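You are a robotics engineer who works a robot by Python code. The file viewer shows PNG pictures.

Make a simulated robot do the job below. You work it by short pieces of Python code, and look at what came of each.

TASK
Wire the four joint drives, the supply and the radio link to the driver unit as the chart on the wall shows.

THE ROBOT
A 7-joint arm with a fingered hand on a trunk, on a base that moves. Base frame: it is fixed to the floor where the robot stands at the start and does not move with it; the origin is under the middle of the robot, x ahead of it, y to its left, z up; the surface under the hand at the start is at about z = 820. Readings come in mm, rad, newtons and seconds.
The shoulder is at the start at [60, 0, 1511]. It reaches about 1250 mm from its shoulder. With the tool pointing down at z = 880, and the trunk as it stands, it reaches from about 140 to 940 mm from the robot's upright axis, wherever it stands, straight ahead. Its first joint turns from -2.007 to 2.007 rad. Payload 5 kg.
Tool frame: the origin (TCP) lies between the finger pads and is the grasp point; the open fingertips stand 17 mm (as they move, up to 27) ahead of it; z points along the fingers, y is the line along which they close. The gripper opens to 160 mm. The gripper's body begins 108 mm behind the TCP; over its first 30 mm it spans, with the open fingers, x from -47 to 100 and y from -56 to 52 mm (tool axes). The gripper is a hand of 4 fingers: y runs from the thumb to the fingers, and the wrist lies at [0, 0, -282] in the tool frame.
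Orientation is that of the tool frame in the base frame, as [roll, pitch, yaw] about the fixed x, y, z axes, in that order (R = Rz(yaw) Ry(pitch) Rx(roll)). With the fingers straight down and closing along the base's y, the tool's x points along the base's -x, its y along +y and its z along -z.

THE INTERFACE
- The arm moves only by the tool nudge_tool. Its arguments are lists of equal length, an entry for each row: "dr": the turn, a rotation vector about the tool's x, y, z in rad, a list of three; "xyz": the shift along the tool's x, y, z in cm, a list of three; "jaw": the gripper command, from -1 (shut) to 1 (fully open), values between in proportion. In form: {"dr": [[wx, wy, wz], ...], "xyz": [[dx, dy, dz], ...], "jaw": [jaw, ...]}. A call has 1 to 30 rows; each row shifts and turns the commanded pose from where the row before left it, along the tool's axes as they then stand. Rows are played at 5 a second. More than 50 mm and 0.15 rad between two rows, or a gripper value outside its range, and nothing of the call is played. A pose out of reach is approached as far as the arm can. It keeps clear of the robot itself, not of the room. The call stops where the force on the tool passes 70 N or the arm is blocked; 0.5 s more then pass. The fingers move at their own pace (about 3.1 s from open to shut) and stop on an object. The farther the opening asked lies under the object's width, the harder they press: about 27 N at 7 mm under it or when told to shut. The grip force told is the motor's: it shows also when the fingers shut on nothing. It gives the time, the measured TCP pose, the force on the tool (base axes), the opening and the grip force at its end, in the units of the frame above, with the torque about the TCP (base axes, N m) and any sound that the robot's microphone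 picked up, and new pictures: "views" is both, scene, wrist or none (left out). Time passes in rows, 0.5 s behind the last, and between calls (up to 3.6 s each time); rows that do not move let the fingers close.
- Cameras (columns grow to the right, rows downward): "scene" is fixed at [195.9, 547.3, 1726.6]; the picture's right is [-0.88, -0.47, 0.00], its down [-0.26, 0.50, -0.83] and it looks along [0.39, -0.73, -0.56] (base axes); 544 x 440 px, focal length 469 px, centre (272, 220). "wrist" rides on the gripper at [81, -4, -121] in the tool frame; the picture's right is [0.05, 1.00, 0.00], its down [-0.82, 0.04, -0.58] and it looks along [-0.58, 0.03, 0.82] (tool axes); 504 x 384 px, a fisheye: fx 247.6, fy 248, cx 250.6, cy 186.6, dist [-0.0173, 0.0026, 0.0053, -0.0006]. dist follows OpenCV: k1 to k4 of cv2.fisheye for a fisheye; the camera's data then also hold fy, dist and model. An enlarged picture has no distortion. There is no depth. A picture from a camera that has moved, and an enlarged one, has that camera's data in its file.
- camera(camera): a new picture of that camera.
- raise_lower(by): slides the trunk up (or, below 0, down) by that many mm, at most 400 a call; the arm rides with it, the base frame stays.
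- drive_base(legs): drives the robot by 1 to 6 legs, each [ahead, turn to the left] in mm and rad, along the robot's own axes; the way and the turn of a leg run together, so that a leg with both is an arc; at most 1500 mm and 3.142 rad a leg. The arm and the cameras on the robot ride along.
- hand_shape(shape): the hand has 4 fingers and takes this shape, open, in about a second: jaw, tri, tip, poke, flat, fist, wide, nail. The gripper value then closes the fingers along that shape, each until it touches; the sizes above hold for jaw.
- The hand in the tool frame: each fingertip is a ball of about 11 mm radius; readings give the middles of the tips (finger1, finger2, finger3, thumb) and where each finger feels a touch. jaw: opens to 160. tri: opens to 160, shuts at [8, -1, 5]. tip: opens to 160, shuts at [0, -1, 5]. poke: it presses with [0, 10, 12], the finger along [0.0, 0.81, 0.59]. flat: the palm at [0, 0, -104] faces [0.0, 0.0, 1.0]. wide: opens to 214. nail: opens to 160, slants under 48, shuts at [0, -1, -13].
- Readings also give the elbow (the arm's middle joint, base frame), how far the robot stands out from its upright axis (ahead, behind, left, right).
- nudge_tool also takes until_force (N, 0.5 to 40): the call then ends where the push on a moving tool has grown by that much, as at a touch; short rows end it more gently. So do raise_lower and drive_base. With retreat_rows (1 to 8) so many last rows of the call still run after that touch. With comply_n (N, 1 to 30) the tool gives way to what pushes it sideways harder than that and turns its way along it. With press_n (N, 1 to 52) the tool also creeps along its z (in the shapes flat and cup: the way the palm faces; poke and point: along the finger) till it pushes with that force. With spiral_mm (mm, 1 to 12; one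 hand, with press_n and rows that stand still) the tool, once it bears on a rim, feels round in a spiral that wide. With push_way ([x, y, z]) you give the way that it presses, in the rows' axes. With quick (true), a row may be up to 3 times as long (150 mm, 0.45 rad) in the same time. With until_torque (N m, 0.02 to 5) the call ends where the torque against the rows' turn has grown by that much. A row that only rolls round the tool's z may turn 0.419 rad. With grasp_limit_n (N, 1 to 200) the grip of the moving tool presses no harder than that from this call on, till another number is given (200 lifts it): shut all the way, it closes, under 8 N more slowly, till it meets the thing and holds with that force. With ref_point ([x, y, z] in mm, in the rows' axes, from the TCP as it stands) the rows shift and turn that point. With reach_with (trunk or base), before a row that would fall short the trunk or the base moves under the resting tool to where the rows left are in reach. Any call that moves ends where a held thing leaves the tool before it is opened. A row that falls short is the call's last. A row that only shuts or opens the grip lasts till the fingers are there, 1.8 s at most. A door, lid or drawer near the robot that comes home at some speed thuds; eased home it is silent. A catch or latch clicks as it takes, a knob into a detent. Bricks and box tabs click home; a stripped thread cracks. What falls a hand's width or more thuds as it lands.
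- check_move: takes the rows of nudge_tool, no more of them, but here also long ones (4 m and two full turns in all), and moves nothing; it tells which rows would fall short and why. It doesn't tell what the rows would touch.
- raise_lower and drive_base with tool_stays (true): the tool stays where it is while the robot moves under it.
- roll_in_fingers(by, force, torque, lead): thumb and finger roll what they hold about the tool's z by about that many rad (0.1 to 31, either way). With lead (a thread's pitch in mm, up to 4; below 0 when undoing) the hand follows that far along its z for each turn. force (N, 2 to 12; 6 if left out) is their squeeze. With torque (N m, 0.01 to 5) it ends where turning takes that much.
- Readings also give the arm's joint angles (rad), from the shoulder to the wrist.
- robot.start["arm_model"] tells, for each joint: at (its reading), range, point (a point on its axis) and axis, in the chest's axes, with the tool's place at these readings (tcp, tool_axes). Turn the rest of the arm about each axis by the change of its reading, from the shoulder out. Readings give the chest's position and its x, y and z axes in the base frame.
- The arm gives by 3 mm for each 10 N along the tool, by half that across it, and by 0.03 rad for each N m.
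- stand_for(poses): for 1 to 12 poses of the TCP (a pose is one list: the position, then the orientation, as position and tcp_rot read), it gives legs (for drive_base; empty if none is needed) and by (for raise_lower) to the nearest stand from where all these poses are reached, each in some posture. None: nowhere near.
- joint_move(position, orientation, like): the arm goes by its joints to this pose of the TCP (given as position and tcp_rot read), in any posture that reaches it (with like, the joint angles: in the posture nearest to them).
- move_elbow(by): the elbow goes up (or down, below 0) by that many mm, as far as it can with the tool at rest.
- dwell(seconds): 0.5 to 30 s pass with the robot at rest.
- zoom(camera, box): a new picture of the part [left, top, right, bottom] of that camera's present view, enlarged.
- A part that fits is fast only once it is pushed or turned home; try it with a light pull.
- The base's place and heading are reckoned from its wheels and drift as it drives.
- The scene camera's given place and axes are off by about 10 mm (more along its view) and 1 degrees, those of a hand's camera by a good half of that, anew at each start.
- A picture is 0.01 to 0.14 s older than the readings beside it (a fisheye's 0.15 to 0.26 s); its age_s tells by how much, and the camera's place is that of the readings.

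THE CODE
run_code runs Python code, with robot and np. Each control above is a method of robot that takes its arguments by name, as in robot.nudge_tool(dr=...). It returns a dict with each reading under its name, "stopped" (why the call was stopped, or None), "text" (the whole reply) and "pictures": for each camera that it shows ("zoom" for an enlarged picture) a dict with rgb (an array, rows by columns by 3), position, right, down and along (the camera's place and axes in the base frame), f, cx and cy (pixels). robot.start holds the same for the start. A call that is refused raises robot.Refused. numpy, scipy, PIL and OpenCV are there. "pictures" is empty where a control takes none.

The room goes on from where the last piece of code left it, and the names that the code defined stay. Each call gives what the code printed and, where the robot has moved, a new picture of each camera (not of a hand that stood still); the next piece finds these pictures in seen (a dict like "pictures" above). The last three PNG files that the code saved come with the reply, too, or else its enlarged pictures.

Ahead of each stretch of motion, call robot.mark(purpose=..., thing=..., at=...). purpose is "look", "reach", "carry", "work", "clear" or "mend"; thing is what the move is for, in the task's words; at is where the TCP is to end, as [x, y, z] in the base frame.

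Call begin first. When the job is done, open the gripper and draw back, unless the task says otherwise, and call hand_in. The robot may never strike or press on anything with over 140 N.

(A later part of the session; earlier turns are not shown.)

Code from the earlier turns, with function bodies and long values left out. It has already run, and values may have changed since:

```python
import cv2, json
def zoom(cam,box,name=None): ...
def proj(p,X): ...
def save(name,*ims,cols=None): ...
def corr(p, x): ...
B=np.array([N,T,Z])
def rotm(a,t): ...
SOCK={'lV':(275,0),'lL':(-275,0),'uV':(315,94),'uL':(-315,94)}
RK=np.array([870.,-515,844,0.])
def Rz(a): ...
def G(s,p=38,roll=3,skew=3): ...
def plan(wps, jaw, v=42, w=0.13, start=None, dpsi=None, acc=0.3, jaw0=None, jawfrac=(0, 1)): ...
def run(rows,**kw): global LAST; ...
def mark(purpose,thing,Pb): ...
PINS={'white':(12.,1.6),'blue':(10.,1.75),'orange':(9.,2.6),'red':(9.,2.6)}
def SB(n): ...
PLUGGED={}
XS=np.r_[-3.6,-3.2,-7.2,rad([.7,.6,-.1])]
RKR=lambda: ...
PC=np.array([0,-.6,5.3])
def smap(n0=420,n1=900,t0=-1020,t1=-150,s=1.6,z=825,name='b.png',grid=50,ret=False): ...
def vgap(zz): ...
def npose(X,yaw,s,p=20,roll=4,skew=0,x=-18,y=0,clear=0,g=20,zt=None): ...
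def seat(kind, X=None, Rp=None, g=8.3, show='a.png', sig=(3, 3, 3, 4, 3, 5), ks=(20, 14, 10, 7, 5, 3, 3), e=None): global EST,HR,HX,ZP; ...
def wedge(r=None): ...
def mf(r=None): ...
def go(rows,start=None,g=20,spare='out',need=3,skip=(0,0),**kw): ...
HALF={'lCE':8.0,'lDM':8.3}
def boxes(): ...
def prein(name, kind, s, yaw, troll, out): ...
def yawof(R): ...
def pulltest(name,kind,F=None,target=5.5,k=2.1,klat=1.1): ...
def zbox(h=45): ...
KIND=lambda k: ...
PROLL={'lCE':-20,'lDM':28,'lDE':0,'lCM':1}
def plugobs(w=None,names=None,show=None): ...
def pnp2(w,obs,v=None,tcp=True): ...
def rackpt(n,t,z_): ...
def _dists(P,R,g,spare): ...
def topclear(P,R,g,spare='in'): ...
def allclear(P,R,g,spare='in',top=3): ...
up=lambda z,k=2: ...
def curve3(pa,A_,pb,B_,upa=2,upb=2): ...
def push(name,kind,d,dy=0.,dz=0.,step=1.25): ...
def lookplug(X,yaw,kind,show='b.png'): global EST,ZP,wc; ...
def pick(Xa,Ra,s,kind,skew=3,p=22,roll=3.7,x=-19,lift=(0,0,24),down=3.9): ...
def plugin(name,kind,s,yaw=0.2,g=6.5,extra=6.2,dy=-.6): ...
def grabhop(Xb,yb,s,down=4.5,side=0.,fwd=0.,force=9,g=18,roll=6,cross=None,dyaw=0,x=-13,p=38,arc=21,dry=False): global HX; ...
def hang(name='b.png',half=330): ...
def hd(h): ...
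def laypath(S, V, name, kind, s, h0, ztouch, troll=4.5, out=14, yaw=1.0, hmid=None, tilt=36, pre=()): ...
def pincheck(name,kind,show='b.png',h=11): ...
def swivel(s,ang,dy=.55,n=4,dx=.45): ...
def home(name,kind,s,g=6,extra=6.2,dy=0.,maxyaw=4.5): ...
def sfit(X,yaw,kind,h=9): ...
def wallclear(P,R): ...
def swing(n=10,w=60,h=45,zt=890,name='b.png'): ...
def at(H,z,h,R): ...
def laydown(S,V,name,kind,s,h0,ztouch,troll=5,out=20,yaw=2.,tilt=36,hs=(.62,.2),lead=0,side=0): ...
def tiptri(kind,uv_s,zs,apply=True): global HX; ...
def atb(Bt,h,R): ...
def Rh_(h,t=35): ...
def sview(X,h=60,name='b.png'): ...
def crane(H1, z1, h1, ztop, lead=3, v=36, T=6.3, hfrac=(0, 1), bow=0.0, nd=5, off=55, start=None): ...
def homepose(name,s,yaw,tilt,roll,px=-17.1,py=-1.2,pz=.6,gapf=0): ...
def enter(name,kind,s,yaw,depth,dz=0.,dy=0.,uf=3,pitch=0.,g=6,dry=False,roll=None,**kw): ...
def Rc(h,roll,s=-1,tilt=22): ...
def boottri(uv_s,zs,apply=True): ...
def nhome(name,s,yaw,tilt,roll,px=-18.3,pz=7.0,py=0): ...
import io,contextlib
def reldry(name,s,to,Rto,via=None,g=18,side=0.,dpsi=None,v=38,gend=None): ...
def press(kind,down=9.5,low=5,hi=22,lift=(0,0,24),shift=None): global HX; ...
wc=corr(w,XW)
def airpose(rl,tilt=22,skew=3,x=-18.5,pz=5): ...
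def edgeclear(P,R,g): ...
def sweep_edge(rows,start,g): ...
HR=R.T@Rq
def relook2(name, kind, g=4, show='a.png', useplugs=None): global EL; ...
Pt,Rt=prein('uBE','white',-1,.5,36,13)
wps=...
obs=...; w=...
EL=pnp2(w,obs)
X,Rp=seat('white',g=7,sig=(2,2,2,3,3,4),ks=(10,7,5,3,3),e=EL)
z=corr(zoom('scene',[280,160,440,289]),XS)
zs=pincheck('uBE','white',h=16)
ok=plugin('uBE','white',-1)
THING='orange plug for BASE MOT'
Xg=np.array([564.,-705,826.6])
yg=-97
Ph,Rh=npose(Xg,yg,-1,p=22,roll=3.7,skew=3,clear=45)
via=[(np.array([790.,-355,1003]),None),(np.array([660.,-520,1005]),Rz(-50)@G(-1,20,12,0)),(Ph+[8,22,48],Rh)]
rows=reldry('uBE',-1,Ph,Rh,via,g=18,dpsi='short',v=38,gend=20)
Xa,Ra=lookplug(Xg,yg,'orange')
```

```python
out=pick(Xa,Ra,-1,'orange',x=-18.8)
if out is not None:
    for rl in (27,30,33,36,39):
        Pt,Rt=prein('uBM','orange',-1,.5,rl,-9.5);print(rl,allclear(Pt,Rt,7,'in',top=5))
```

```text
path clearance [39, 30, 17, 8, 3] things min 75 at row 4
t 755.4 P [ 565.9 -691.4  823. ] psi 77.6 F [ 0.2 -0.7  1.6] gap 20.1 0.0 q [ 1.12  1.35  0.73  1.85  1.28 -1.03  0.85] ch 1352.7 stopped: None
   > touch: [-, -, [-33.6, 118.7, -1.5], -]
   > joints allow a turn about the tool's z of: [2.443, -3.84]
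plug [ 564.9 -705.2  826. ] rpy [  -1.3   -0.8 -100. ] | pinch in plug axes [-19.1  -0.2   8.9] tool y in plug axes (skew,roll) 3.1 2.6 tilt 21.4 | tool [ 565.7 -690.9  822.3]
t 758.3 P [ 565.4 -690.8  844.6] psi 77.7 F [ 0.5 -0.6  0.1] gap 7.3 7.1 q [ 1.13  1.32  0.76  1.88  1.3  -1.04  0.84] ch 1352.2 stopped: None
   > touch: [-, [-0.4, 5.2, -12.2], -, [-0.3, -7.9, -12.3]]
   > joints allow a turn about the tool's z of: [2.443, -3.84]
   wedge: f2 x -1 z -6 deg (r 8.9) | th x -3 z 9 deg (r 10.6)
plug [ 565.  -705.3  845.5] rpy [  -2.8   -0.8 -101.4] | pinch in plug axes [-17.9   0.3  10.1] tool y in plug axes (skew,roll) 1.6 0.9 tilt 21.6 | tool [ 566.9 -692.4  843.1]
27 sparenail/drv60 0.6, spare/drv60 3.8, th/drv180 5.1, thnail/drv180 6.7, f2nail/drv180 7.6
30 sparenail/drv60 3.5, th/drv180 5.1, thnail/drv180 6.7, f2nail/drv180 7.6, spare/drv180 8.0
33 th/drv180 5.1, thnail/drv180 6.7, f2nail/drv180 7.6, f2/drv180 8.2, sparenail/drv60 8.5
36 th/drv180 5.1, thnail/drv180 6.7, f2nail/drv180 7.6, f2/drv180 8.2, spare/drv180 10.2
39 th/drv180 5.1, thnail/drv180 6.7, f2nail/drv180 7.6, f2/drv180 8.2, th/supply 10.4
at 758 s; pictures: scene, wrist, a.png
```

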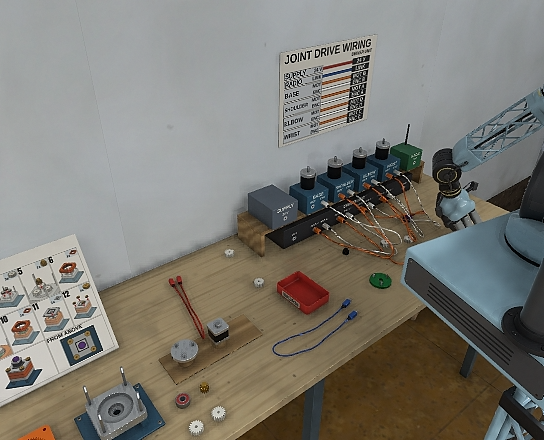

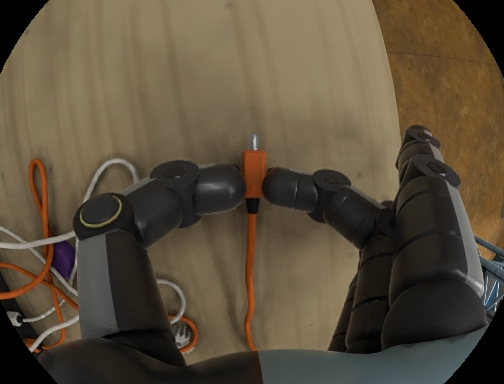

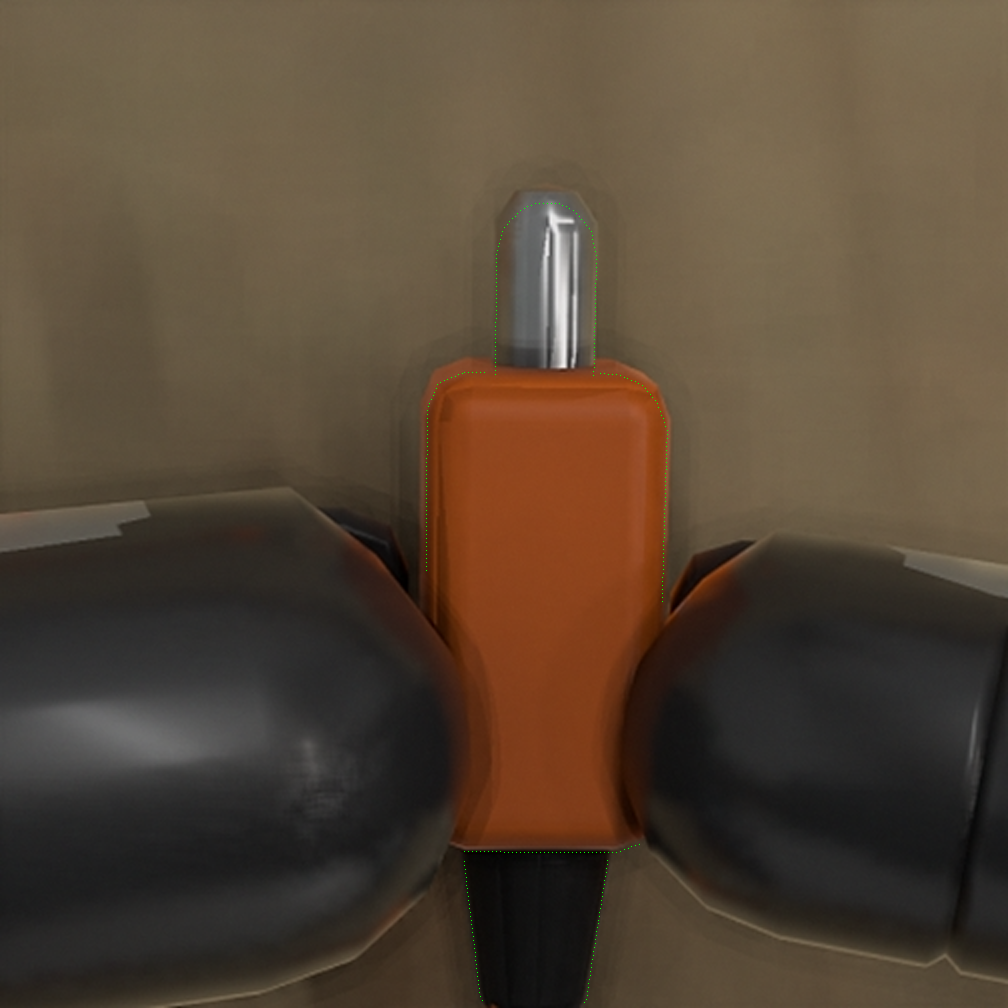

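```python
HX=PC-HR@np.array([-18.9,.3,6.8])
X,Rp=seat('orange',g=7,sig=(1.5,1.5,1.5,3,2,3),ks=(5,4,3,3,3),show=None)
Pt,Rt=prein('uBM','orange',-1,.5,34,13);print(allclear(*prein('uBM','orange',-1,.5,34,-9.5),7,'in',top=5))
wps=[(np.array([570.,-665,920]),Rc(-94,5)),(np.array([585.,-570,1000]),Rc(-68,12)),(np.array([640.,-440,1035]),Rc(-35,22)),(np.array([735.,-350,1003]),Rc(-10,31)),(Pt+[-30,-3,12],Rt),(Pt,Rt)]
rows=plan(wps,-1,v=28,w=.13,acc=.25,dpsi='short')
mark('carry',THING,Pt)
r=go(rows,g=7,spare='in',need=5,grasp_limit_n=27);F0=mf();wedge()
with contextlib.redirect_stdout(io.StringIO()): w,obs=plugobs()
EL=pnp2(w,obs);X,Rp=seat('orange',g=7,sig=(1.5,1.5,1.5,3,2,3),ks=(6,4,3,3,3),e=EL);print('tip-socket',X+9.5*Rp[:,0]-SB('uBM'))
z=corr(zoom('scene',[280,160,440,289]),XS);save('c.png',up(z));zs=pincheck('uBM','orange',h=16)
```

```text
plug [ 565.2 -706.   848. ] rpy [  -2.4   -2.5 -101.2] | pinch in plug axes [-18.5   0.3   8.1] tool y in plug axes (skew,roll) 1.7 1.4 tilt 19.9 | tool [ 566.9 -692.4  843.1]
th/drv180 5.6, sparenail/drv60 7.3, thnail/drv180 7.4, spare/drv180 8.4, f2nail/drv180 8.4
path clearance [10, 23, 43, 69, 93, 116, 136, 155, 171, 184, 192, 192, 191, 187, 179, 168, 152, 136, 119, 101, 82, 61, 41, 26, 15, 11] things min 88 at row 0
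t 764.0 P [ 840.7 -320.5  937.8] psi 183.4 F [-1.  -0.5  0. ] gap 6.5 12.3 q [ 0.38  1.23  0.8   1.92  1.12 -1.24 -0.14] ch 1353.2 stopped: None
   > touch: [-, [-0.3, 4.7, -12.5], -, [-0.3, -8.3, -11.7]]
   > joints allow a turn about the tool's z of: [3.491, -2.967]
   mean F (bench) [-1.  -0.5  0. ]
   wedge: f2 x -1 z 0 deg (r 8.0) | th x 1 z 15 deg (r 8.4)
pnp2 ['lCE', 'lDM', 'lDE', 'lCM', 'lAE', 'lBE', 'lBM', 'uSE', 'lAM', 'uSM', 'uBE']  cost 10.4 shift [ 0.9 -1.3  0.7] turn [ 0.03 -0.04  0.15]
plug [ 856.  -316.7  941.2] rpy [-32.7  -0.6  -0.9] | pinch in plug axes [-18.9   0.3   8.1] tool y in plug axes (skew,roll) 1.6 0.9 tilt 19.2 | tool [ 841.5 -319.4  937.7]
tip-socket [-8.6 -2.7  3. ]
at 764 s; pictures: scene, wrist, a.png, c.png, b.png
```

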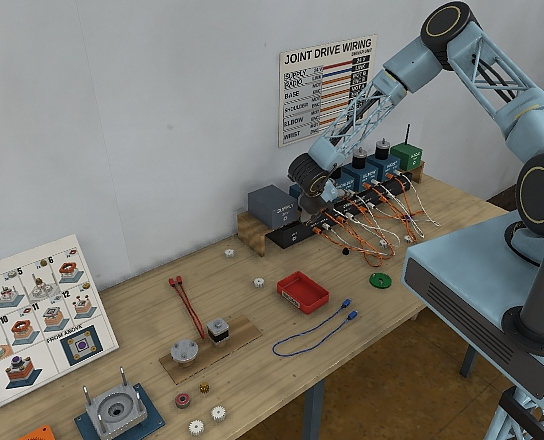

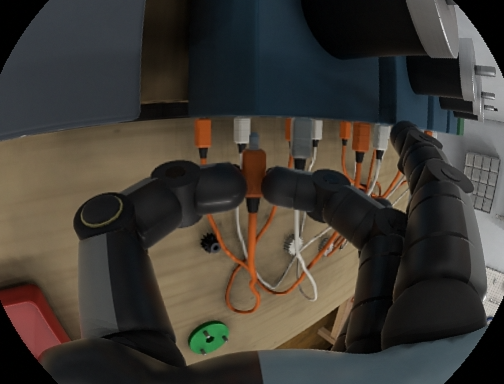

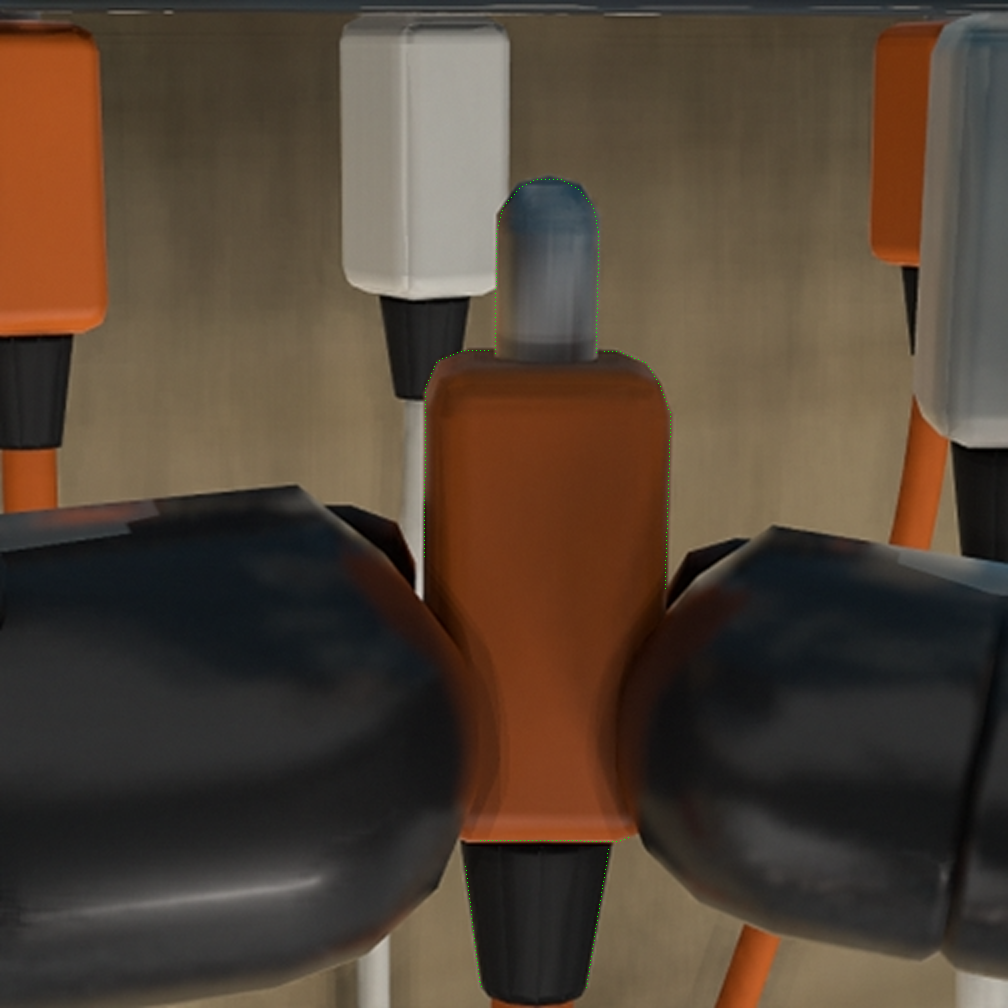

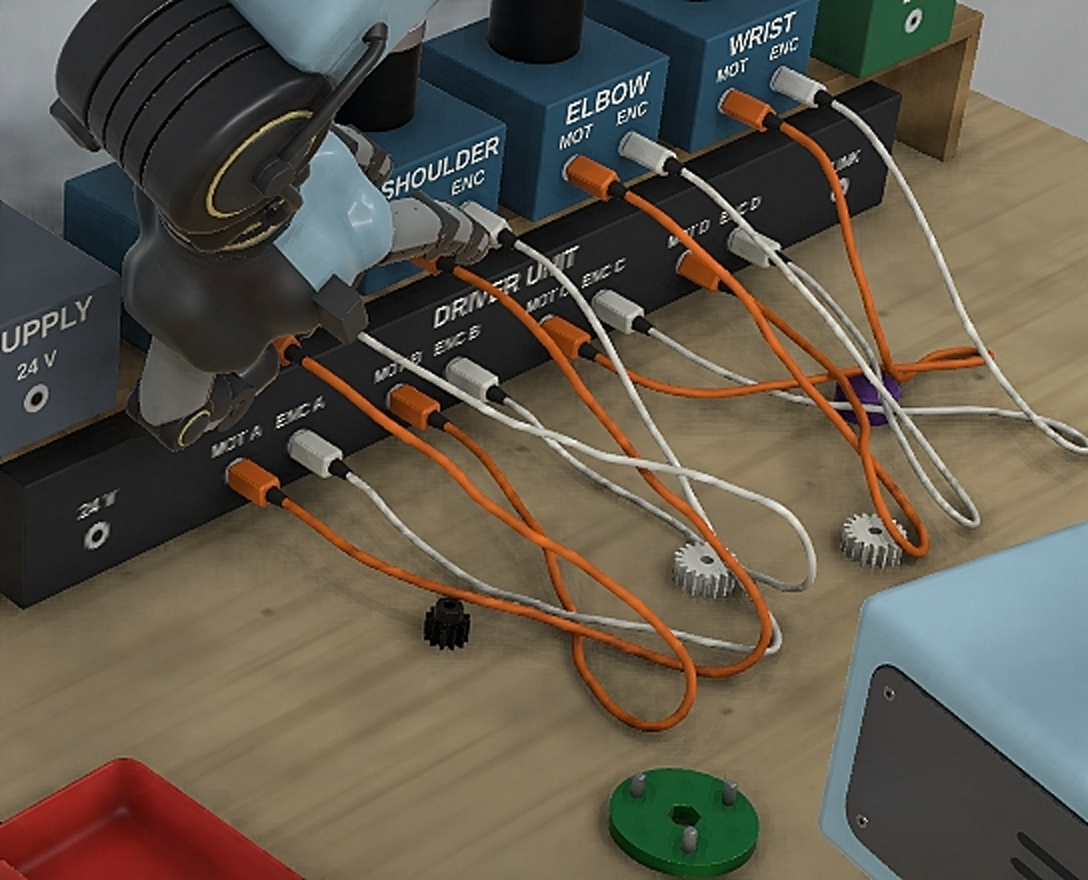

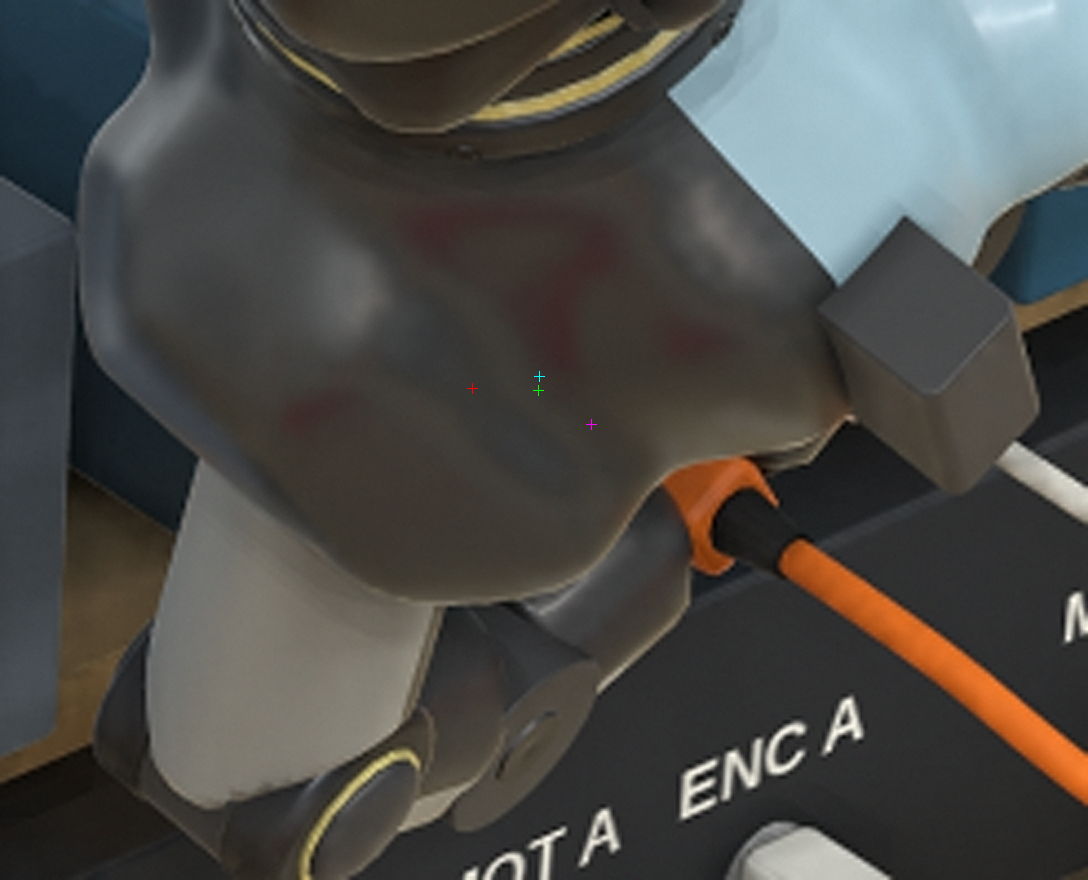

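```python
boottri((792,556),zs,apply=False)
def plugin2(name,kind,s,yaw=0.2,g=6.5,uf=8.5,extra=4.0):
    L=PINS[kind][0]
    r=enter(name,kind,s,yaw,6.5,uf=uf,g=g)
    X,Rp=relook2(name,kind,g=g,show='c.png');fg=(SB(name)-X)@RKR()[:,0];tip=X+L*Rp[:,0]-SB(name);F=mf()
    if L-fg<2.6 or np.hypot(tip[1],tip[2])>1.6 or abs(yawof(RKR().T@Rp))>3: print('CHECK: not inside');return
    r,F=push(name,kind,fg+extra+(7+min(F[0],0))/2.1*.8,dy=-.4*s)
    X,Rp=relook2(name,kind,g=g,show='b.png')
    if 'snap' in r['text'] or 'click' in r['text']:
        F=pulltest(name,kind,F=F-F0*[0,1,1],target=4.5);return True
```

```text
boot by two cameras [ 820.5 -316.1  940.8] [0.07, 0.07] model [ 820.5 -316.2  940.9] along ray -0.0
at 764 s; pictures: none, as the robot has not moved
```

```python
ok=plugin2('uBM','orange',-1);print(ok)
```

```text
at the mouth: sparenail/drv60 6.3, spare/drv180 8.1, th/drv180 9.2, spare/drv60 10.7 | home: th/drv180 6.2, sparenail/drv60 6.3, thnail/drv180 8.0
t 767.2 P [ 852.7 -317.2  934.2] psi 183.9 F [-5.3 -0.2  0.4] gap 6.6 26.6 q [ 0.37  1.24  0.8   1.89  1.13 -1.22 -0.17] ch 1353.1 stopped: None
   > mean force: [-5.78, 2.52, 0.58]
   > touch: [-, [0.3, 6.3, -10.6], -, [-0.2, -6.5, -11.6]]
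   > joints allow a turn about the tool's z of: [3.491, -2.967]
   mean F (bench) [-6.3 -0.1  0.6]
   wedge: f2 x 4 z 17 deg (r 6.7) | th x 3 z 19 deg (r 10.6)
pnp2 ['lCE', 'lDM', 'lCM', 'lAE', 'lBE', 'lBM', 'uSE', 'lAM', 'uSM', 'uBE']  cost 28.1 shift [ 0.  -0.7 -0.2] turn [-0.2   0.11 -0.01]
plug [ 865.2 -314.3  938.4] rpy [-31.6  -0.3  -0.8] | pinch in plug axes [-17.7   0.8   8.4] tool y in plug axes (skew,roll) 0.9 1.8 tilt 19.2 | tool [ 851.9 -316.6  934.9]
tip-socket [ 0.6 -0.3  0.1] face gap 8.9
   mean F (bench) [-6.3 -0.1  0.6]
CHECK: not inside
None
at 767 s; pictures: scene, wrist, c.png
```

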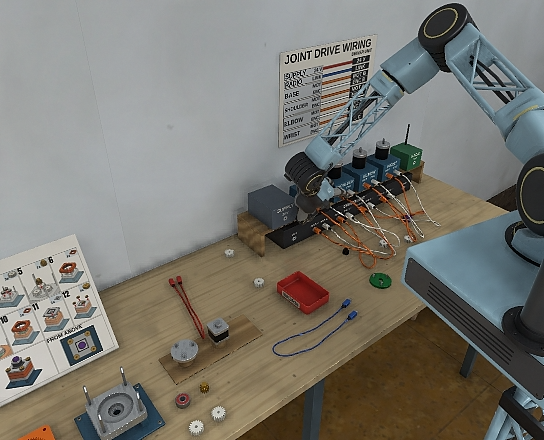

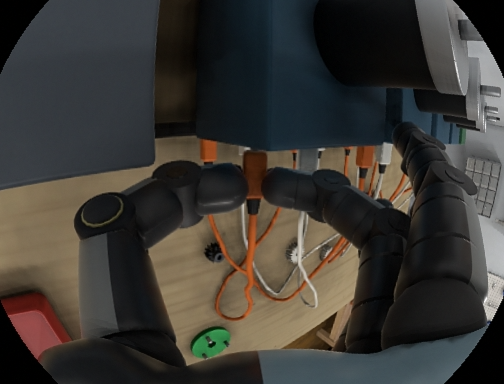

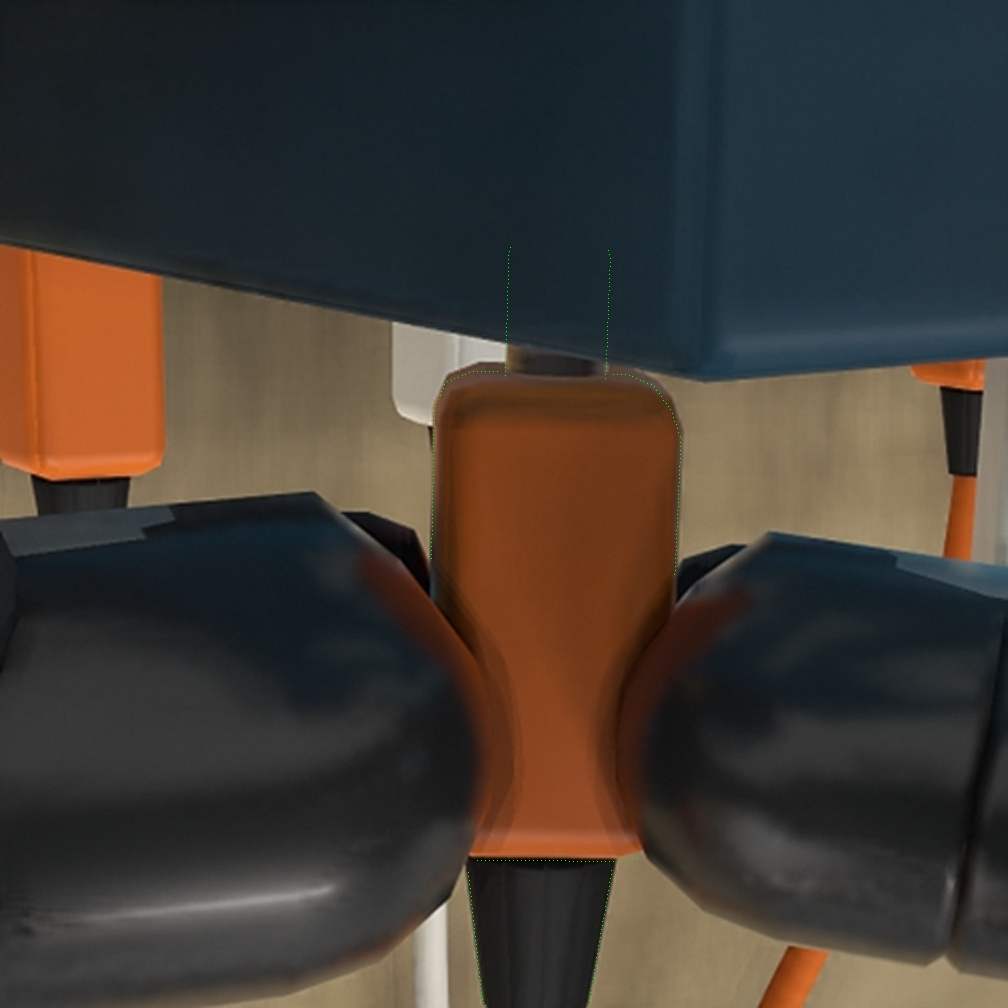

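```python
r,F=push('uBM','orange',7+4.0,dy=.2)
X,Rp=relook2('uBM','orange',g=6.5,show='b.png')
if 'snap' in r['text']: F=pulltest('uBM','orange',F=F-F0*[0,1,1],target=4.5)
```

```text
t 769.5 P [ 858.3 -316.   935.3] psi 183.9 F [-17.1  -1.6   1.3] gap 6.6 27.3 q [ 0.36  1.24  0.8   1.87  1.14 -1.22 -0.18] ch 1352.8 stopped: None
   > mean force: [-16.54, 5.74, 1.3]
   > touch: [-, [-0.2, 6.4, -10.7], -, [0.5, -6.6, -12.1]]
   > joints allow a turn about the tool's z of: [3.491, -2.967]
   > heard: snap
   mean F (bench) [-17.4  -1.6   1.3]
pnp2 ['lCE', 'lDM', 'lCM', 'lAE', 'lBE', 'lBM', 'uSE', 'lAM', 'uSM', 'uBE']  cost 10.5 shift [-0.   0.8  0.3] turn [ 0.12  0.02 -0.13]
plug [ 872.2 -314.7  938.4] rpy [-31.8  -0.9  -1.3] | pinch in plug axes [-16.8   1.1   8.6] tool y in plug axes (skew,roll) 0.0 1.5 tilt 19.2 | tool [ 859.8 -316.3  934.8]
tip-socket [ 7.6 -0.7  0.3] face gap 1.9
t 771.1 P [ 857.7 -316.3  934.8] psi 183.9 F [ 6.4 -0.4 -0.6] gap 5.7 27.0 q [ 0.37  1.24  0.79  1.88  1.13 -1.22 -0.18] ch 1354.0 stopped: None
   > mean force: [4.91, -2.8, -0.57]
   > touch: [-, [-0.4, 4.9, -11.1], -, [-1.0, -7.6, -12.3]]
   > joints allow a turn about the tool's z of: [3.491, -2.967]
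   mean F (bench) [ 5.6 -0.5 -0.6]
at 771 s; pictures: scene, wrist, b.png, a.png
```

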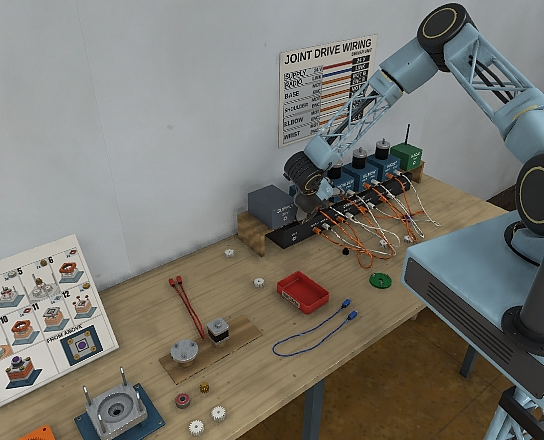

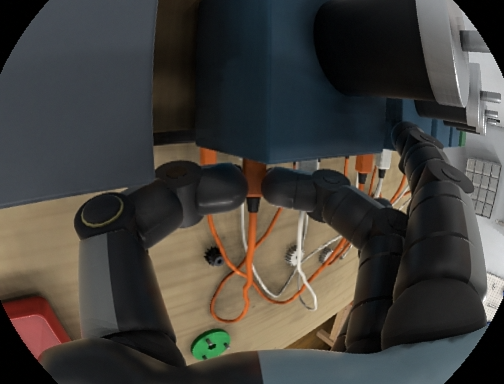

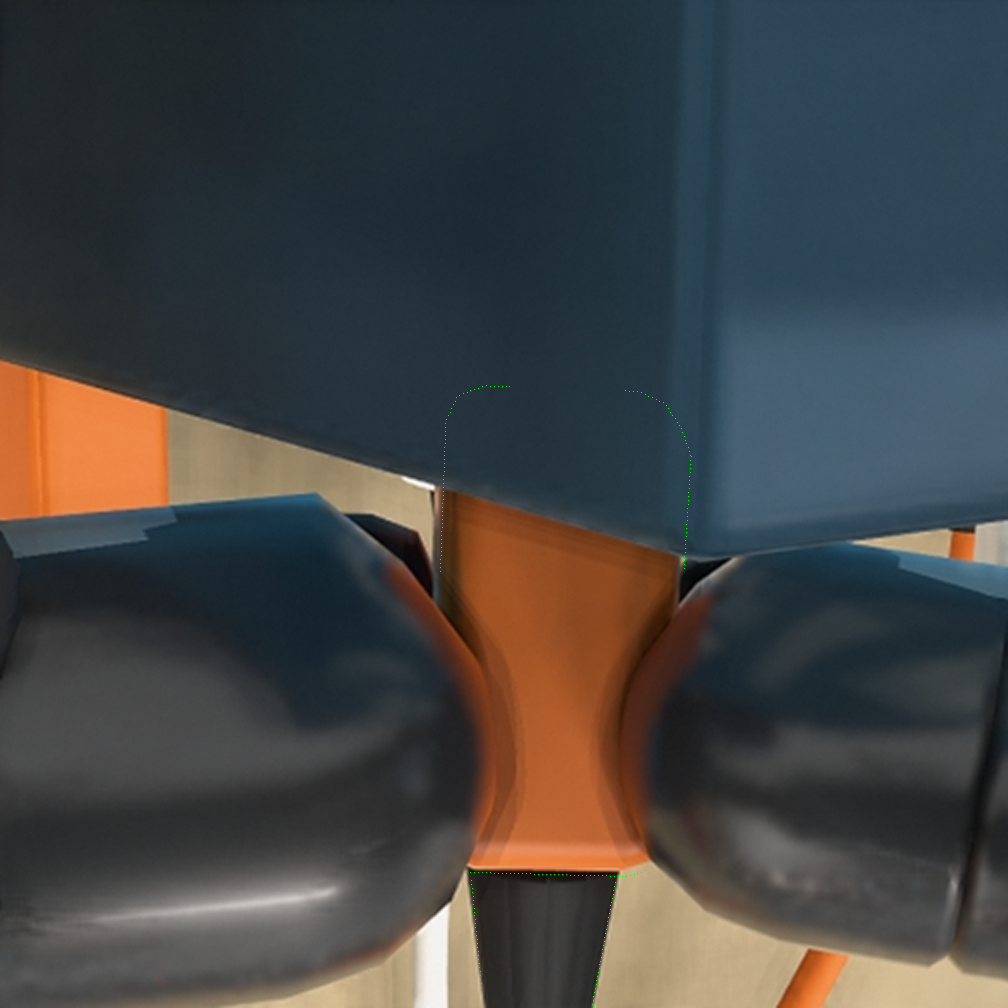

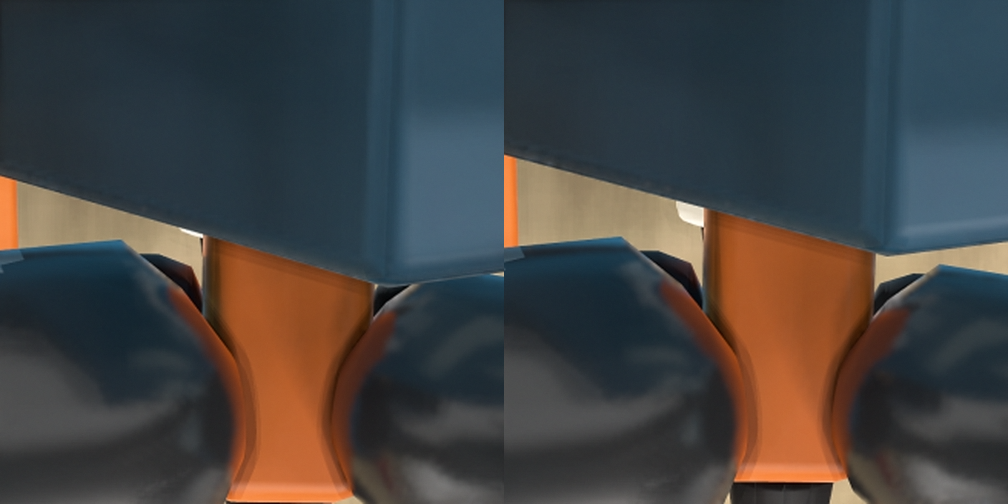

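```python
PLUGGED['uBM']='O2';HALF['uBM']=8.5;PROLL['uBM']=-32
print(SOCK)
for nm_,s in(('lV',1),('lL',-1)):
  for tilt in (22,28,34):
    for roll in (4,9,14,20):
      for yaw in (2,5):
        print(nm_,s,'tilt',tilt,'roll',roll,'yaw',yaw,allclear(*nhome(nm_,s,yaw,tilt,roll),6.5,top=4))
for nm_,s in(('uV',1),('uV',-1),('uL',-1),('uL',1)):
    for roll in (4,14,35): print(nm_,s,roll,allclear(*nhome(nm_,s,2,22,roll),6.5,top=4))
smap(430,1030,-300,300,s=1.6,z=825,name='a.png')
```

```text
{'lV': (275, 0), 'lL': (-275, 0), 'uV': (315, 94), 'uL': (-315, 94), 'lAM': (186, 0), 'lAE': (144, 0), 'lBM': (76, 0), 'lBE': (34, 0), 'lCM': (-34, 0), 'lCE': (-76, 0), 'lDM': (-144, 0), 'lDE': (-186, 0), 'uBM': (201, 94), 'uBE': (159, 94), 'uSM': (81, 94), 'uSE': (39, 94), 'uEM': (-39, 94), 'uEE': (-81, 94), 'uWM': (-159, 94), 'uWE': (-201, 94)}
lV 1 tilt 22 roll 4 yaw 2 spare/legL -5.1, box/supply -3.9, sparenail/legL -3.4, sparenail/table -1.9
lV 1 tilt 22 roll 4 yaw 5 spare/legL -5.8, sparenail/legL -5.3, box/supply -4.3, sparenail/table -1.9
lV 1 tilt 22 roll 9 yaw 2 palm/PuBM -3.9, spare/legL -3.9, spare/supply -3.3, sparenail/legL -2.8
lV 1 tilt 22 roll 9 yaw 5 palm/PuBM -5.0, spare/legL -4.9, sparenail/legL -4.8, box/supply -0.7
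lV 1 tilt 22 roll 14 yaw 2 palm/PuBM -13.7, palm/BuBM -9.0, spare/supply -5.9, sparenail/legL -2.1
lV 1 tilt 22 roll 14 yaw 5 palm/PuBM -15.5, palm/BuBM -9.4, sparenail/legL -3.4, spare/legL -3.2
lV 1 tilt 22 roll 20 yaw 2 palm/BuBM -20.5, palm/PuBM -17.1, spare/supply -8.3, spare/shelf -3.8
lV 1 tilt 22 roll 20 yaw 5 palm/PuBM -20.7, palm/BuBM -20.5, spare/supply -5.2, box/drv180 -5.1
lV 1 tilt 28 roll 4 yaw 2 spare/legL -4.8, sparenail/table -4.1, sparenail/legL -3.1, spare/table -1.1
lV 1 tilt 28 roll 4 yaw 5 spare/legL -5.8, sparenail/legL -5.1, sparenail/table -4.1, spare/table -1.1
lV 1 tilt 28 roll 9 yaw 2 spare/legL -3.4, sparenail/legL -2.6, palm/BuBM 0.4, spare/supply 0.6
lV 1 tilt 28 roll 9 yaw 5 spare/legL -4.5, sparenail/legL -4.1, palm/PuBM -1.4, palm/BuBM -0.6
lV 1 tilt 28 roll 14 yaw 2 palm/BuBM -10.0, palm/PuBM -4.5, spare/supply -1.8, sparenail/legL -1.4
lV 1 tilt 28 roll 14 yaw 5 palm/BuBM -11.0, palm/PuBM -7.8, spare/legL -2.5, sparenail/legL -2.4
lV 1 tilt 28 roll 20 yaw 2 palm/BuBM -21.7, palm/PuBM -5.7, spare/supply -5.7, spare/shelf -3.0
lV 1 tilt 28 roll 20 yaw 5 palm/BuBM -22.5, palm/PuBM -9.4, th/PlAM -3.9, spare/supply -2.1
lV 1 tilt 34 roll 4 yaw 2 sparenail/table -5.8, spare/legL -4.6, spare/table -2.9, sparenail/legL -2.9
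lV 1 tilt 34 roll 4 yaw 5 sparenail/table -5.8, spare/legL -5.5, sparenail/legL -4.8, spare/table -2.9
lV 1 tilt 34 roll 9 yaw 2 spare/legL -2.8, sparenail/legL -2.1, palm/BuBM 2.0, sparenail/table 3.3
lV 1 tilt 34 roll 9 yaw 5 spare/legL -4.0, sparenail/legL -3.4, palm/BuBM -0.7, sparenail/table 3.3
lV 1 tilt 34 roll 14 yaw 2 palm/BuBM -6.2, sparenail/legL -0.5, spare/legL -0.3, spare/supply 0.3
lV 1 tilt 34 roll 14 yaw 5 palm/BuBM -9.6, spare/legL -1.6, sparenail/legL -1.3, palm/PuBM 2.9
lV 1 tilt 34 roll 20 yaw 2 palm/BuBM -10.6, spare/supply -4.1, spare/shelf -3.2, th/BlAM -1.2
lV 1 tilt 34 roll 20 yaw 5 palm/BuBM -14.2, th/PlAM -3.4, th/BlAM -1.8, spare/supply -1.1
lL -1 tilt 22 roll 4 yaw 2 spare/legR -5.1, sparenail/legR -3.4, sparenail/table -1.9, spare/radio -0.8
lL -1 tilt 22 roll 4 yaw 5 spare/legR -5.8, sparenail/legR -5.3, sparenail/table -1.9, spare/table 1.0
lL -1 tilt 22 roll 9 yaw 2 palm/PuWE -3.9, spare/legR -3.9, spare/radio -3.3, sparenail/legR -2.8
lL -1 tilt 22 roll 9 yaw 5 palm/PuWE -5.0, spare/legR -4.9, sparenail/legR -4.8, palm/BuWE 0.4
lL -1 tilt 22 roll 14 yaw 2 palm/PuWE -13.7, palm/BuWE -9.0, spare/radio -5.9, sparenail/legR -2.1
lL -1 tilt 22 roll 14 yaw 5 palm/PuWE -15.5, palm/BuWE -9.4, sparenail/legR -3.4, spare/legR -3.2
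lL -1 tilt 22 roll 20 yaw 2 palm/BuWE -20.5, palm/PuWE -17.1, spare/radio -8.3, cam/drv-180 -7.6
lL -1 tilt 22 roll 20 yaw 5 palm/PuWE -20.7, palm/BuWE -20.5, cam/drv-180 -7.6, spare/radio -5.2
lL -1 tilt 28 roll 4 yaw 2 spare/legR -4.8, sparenail/table -4.1, sparenail/legR -3.1, spare/table -1.1
lL -1 tilt 28 roll 4 yaw 5 spare/legR -5.8, sparenail/legR -5.1, sparenail/table -4.1, spare/table -1.1
lL -1 tilt 28 roll 9 yaw 2 spare/legR -3.4, sparenail/legR -2.6, palm/BuWE 0.4, spare/radio 0.6
lL -1 tilt 28 roll 9 yaw 5 spare/legR -4.5, sparenail/legR -4.1, palm/PuWE -1.4, palm/BuWE -0.6
lL -1 tilt 28 roll 14 yaw 2 palm/BuWE -10.0, palm/PuWE -4.5, spare/radio -1.8, sparenail/legR -1.4
lL -1 tilt 28 roll 14 yaw 5 palm/BuWE -11.0, palm/PuWE -7.8, spare/legR -2.5, sparenail/legR -2.4
lL -1 tilt 28 roll 20 yaw 2 palm/BuWE -21.7, palm/PuWE -5.7, spare/radio -5.7, cam/drv-180 -4.7
lL -1 tilt 28 roll 20 yaw 5 palm/BuWE -22.5, palm/PuWE -9.4, cam/drv-180 -4.7, th/PlDE -3.9
lL -1 tilt 34 roll 4 yaw 2 sparenail/table -5.8, spare/legR -4.6, spare/table -2.9, sparenail/legR -2.9
lL -1 tilt 34 roll 4 yaw 5 sparenail/table -5.8, spare/legR -5.5, sparenail/legR -4.8, spare/table -2.9
lL -1 tilt 34 roll 9 yaw 2 spare/legR -2.8, sparenail/legR -2.1, palm/BuWE 2.0, sparenail/table 3.3
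lL -1 tilt 34 roll 9 yaw 5 spare/legR -4.0, sparenail/legR -3.4, palm/BuWE -0.7, sparenail/table 3.3
lL -1 tilt 34 roll 14 yaw 2 palm/BuWE -6.2, sparenail/legR -0.5, spare/legR -0.3, spare/radio 0.3
lL -1 tilt 34 roll 14 yaw 5 palm/BuWE -9.6, spare/legR -1.6, sparenail/legR -1.3, palm/PuWE 2.9
lL -1 tilt 34 roll 20 yaw 2 palm/BuWE -10.6, spare/radio -4.1, spare/shelf -3.2, th/BlDE -1.2
lL -1 tilt 34 roll 20 yaw 5 palm/BuWE -14.2, th/PlDE -3.4, th/BlDE -1.8, spare/radio -1.1
uV 1 4 th/supply 5.5, thnail/supply 7.1, f2nail/supply 7.9, f2/supply 8.6
uV 1 14 th/supply 5.5, thnail/supply 7.1, f2nail/supply 8.0, f2/supply 8.6
uV 1 35 th/supply 5.6, thnail/supply 7.2, f2nail/supply 8.0, f2/supply 8.5
uV -1 4 spare/drv180 -16.1, sparenail/drv180 -14.4, th/supply 5.5, spare/PuBM 6.4
uV -1 14 spare/drv180 -13.1, sparenail/drv180 -12.5, spare/BuBM 4.0, sparenail/BuBM 4.5
uV -1 35 th/supply 5.6, sparenail/drv180 6.3, thnail/supply 7.2, f2nail/supply 8.0
uL -1 4 th/radio 5.5, thnail/radio 7.1, f2nail/radio 7.9, f2/radio 8.6
uL -1 14 th/radio 5.5, thnail/radio 7.1, f2nail/radio 8.0, f2/radio 8.6
uL -1 35 th/radio 5.6, thnail/radio 7.2, f2nail/radio 8.0, f2/radio 8.5
uL 1 4 spare/drv-180 -16.1, sparenail/drv-180 -14.4, th/radio 5.5, spare/PuWE 6.4
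uL 1 14 spare/drv-180 -13.1, sparenail/drv-180 -12.5, spare/BuWE 4.0, sparenail/BuWE 4.5
uL 1 35 th/radio 5.6, sparenail/drv-180 6.3, thnail/radio 7.2, f2nail/radio 8.0
at 771 s; pictures: a.png
```

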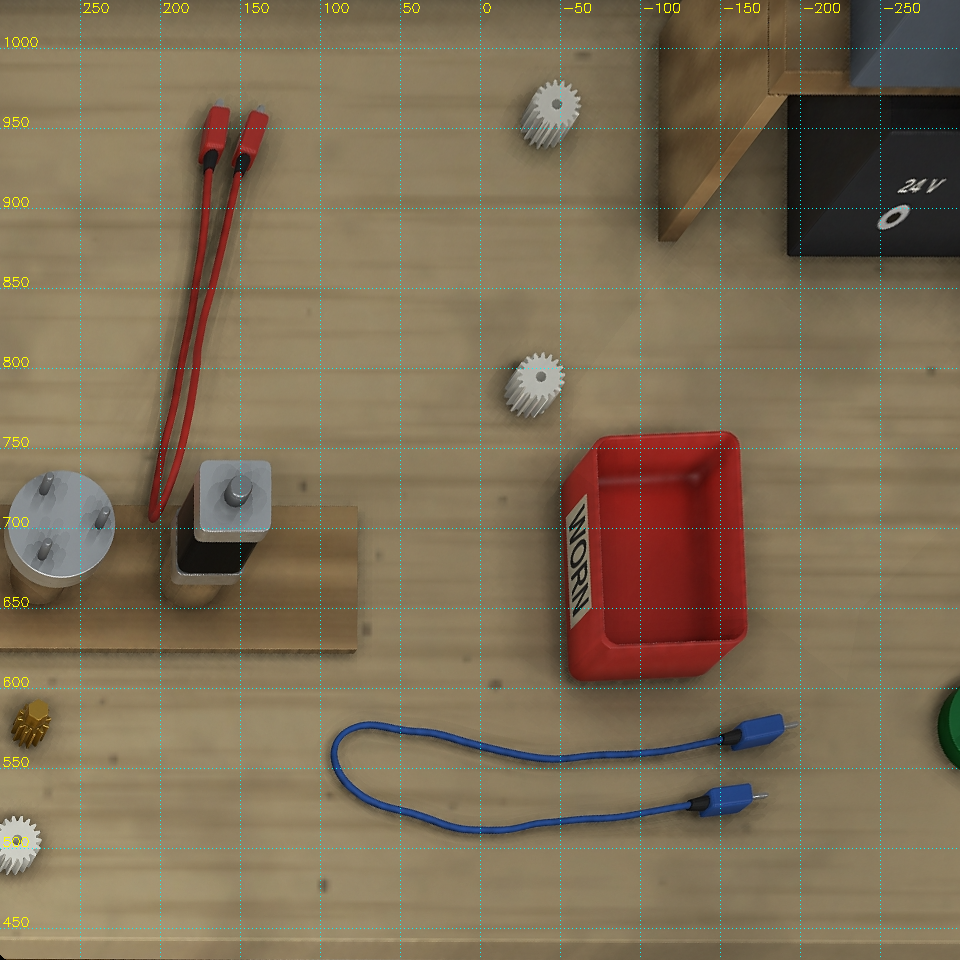

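```python
zl=sview([880,-160,870],h=36,name='a.png');zr=sview([880,-865,870],h=26,name='b.png')
def wire(z,name):
    im=up(z)
    for k,b in boxes().items():
        if k in('driver','shelf','legL','legR','supply','radio'):
            Cn=np.array([[b[0][i],b[1][j],b[2][l]] for i in(0,1) for j in(0,1) for l in(0,1)],float)@rotm([0,0,1],RK[3]).T+RK[:3]
            for a_ in range(8):
                for m_ in(1,2,4):
                    if not a_&m_:
                        q=proj(z,Cn[[a_,a_|m_]]@B)*2;cv2.line(im,tuple(q[0].astype(int).tolist()),tuple(q[1].astype(int).tolist()),(0,255,0),1)
    save(name,im)
wire(zl,'a.png');wire(zr,'b.png')
```

```text
at 771 s; pictures: a.png, b.png
```

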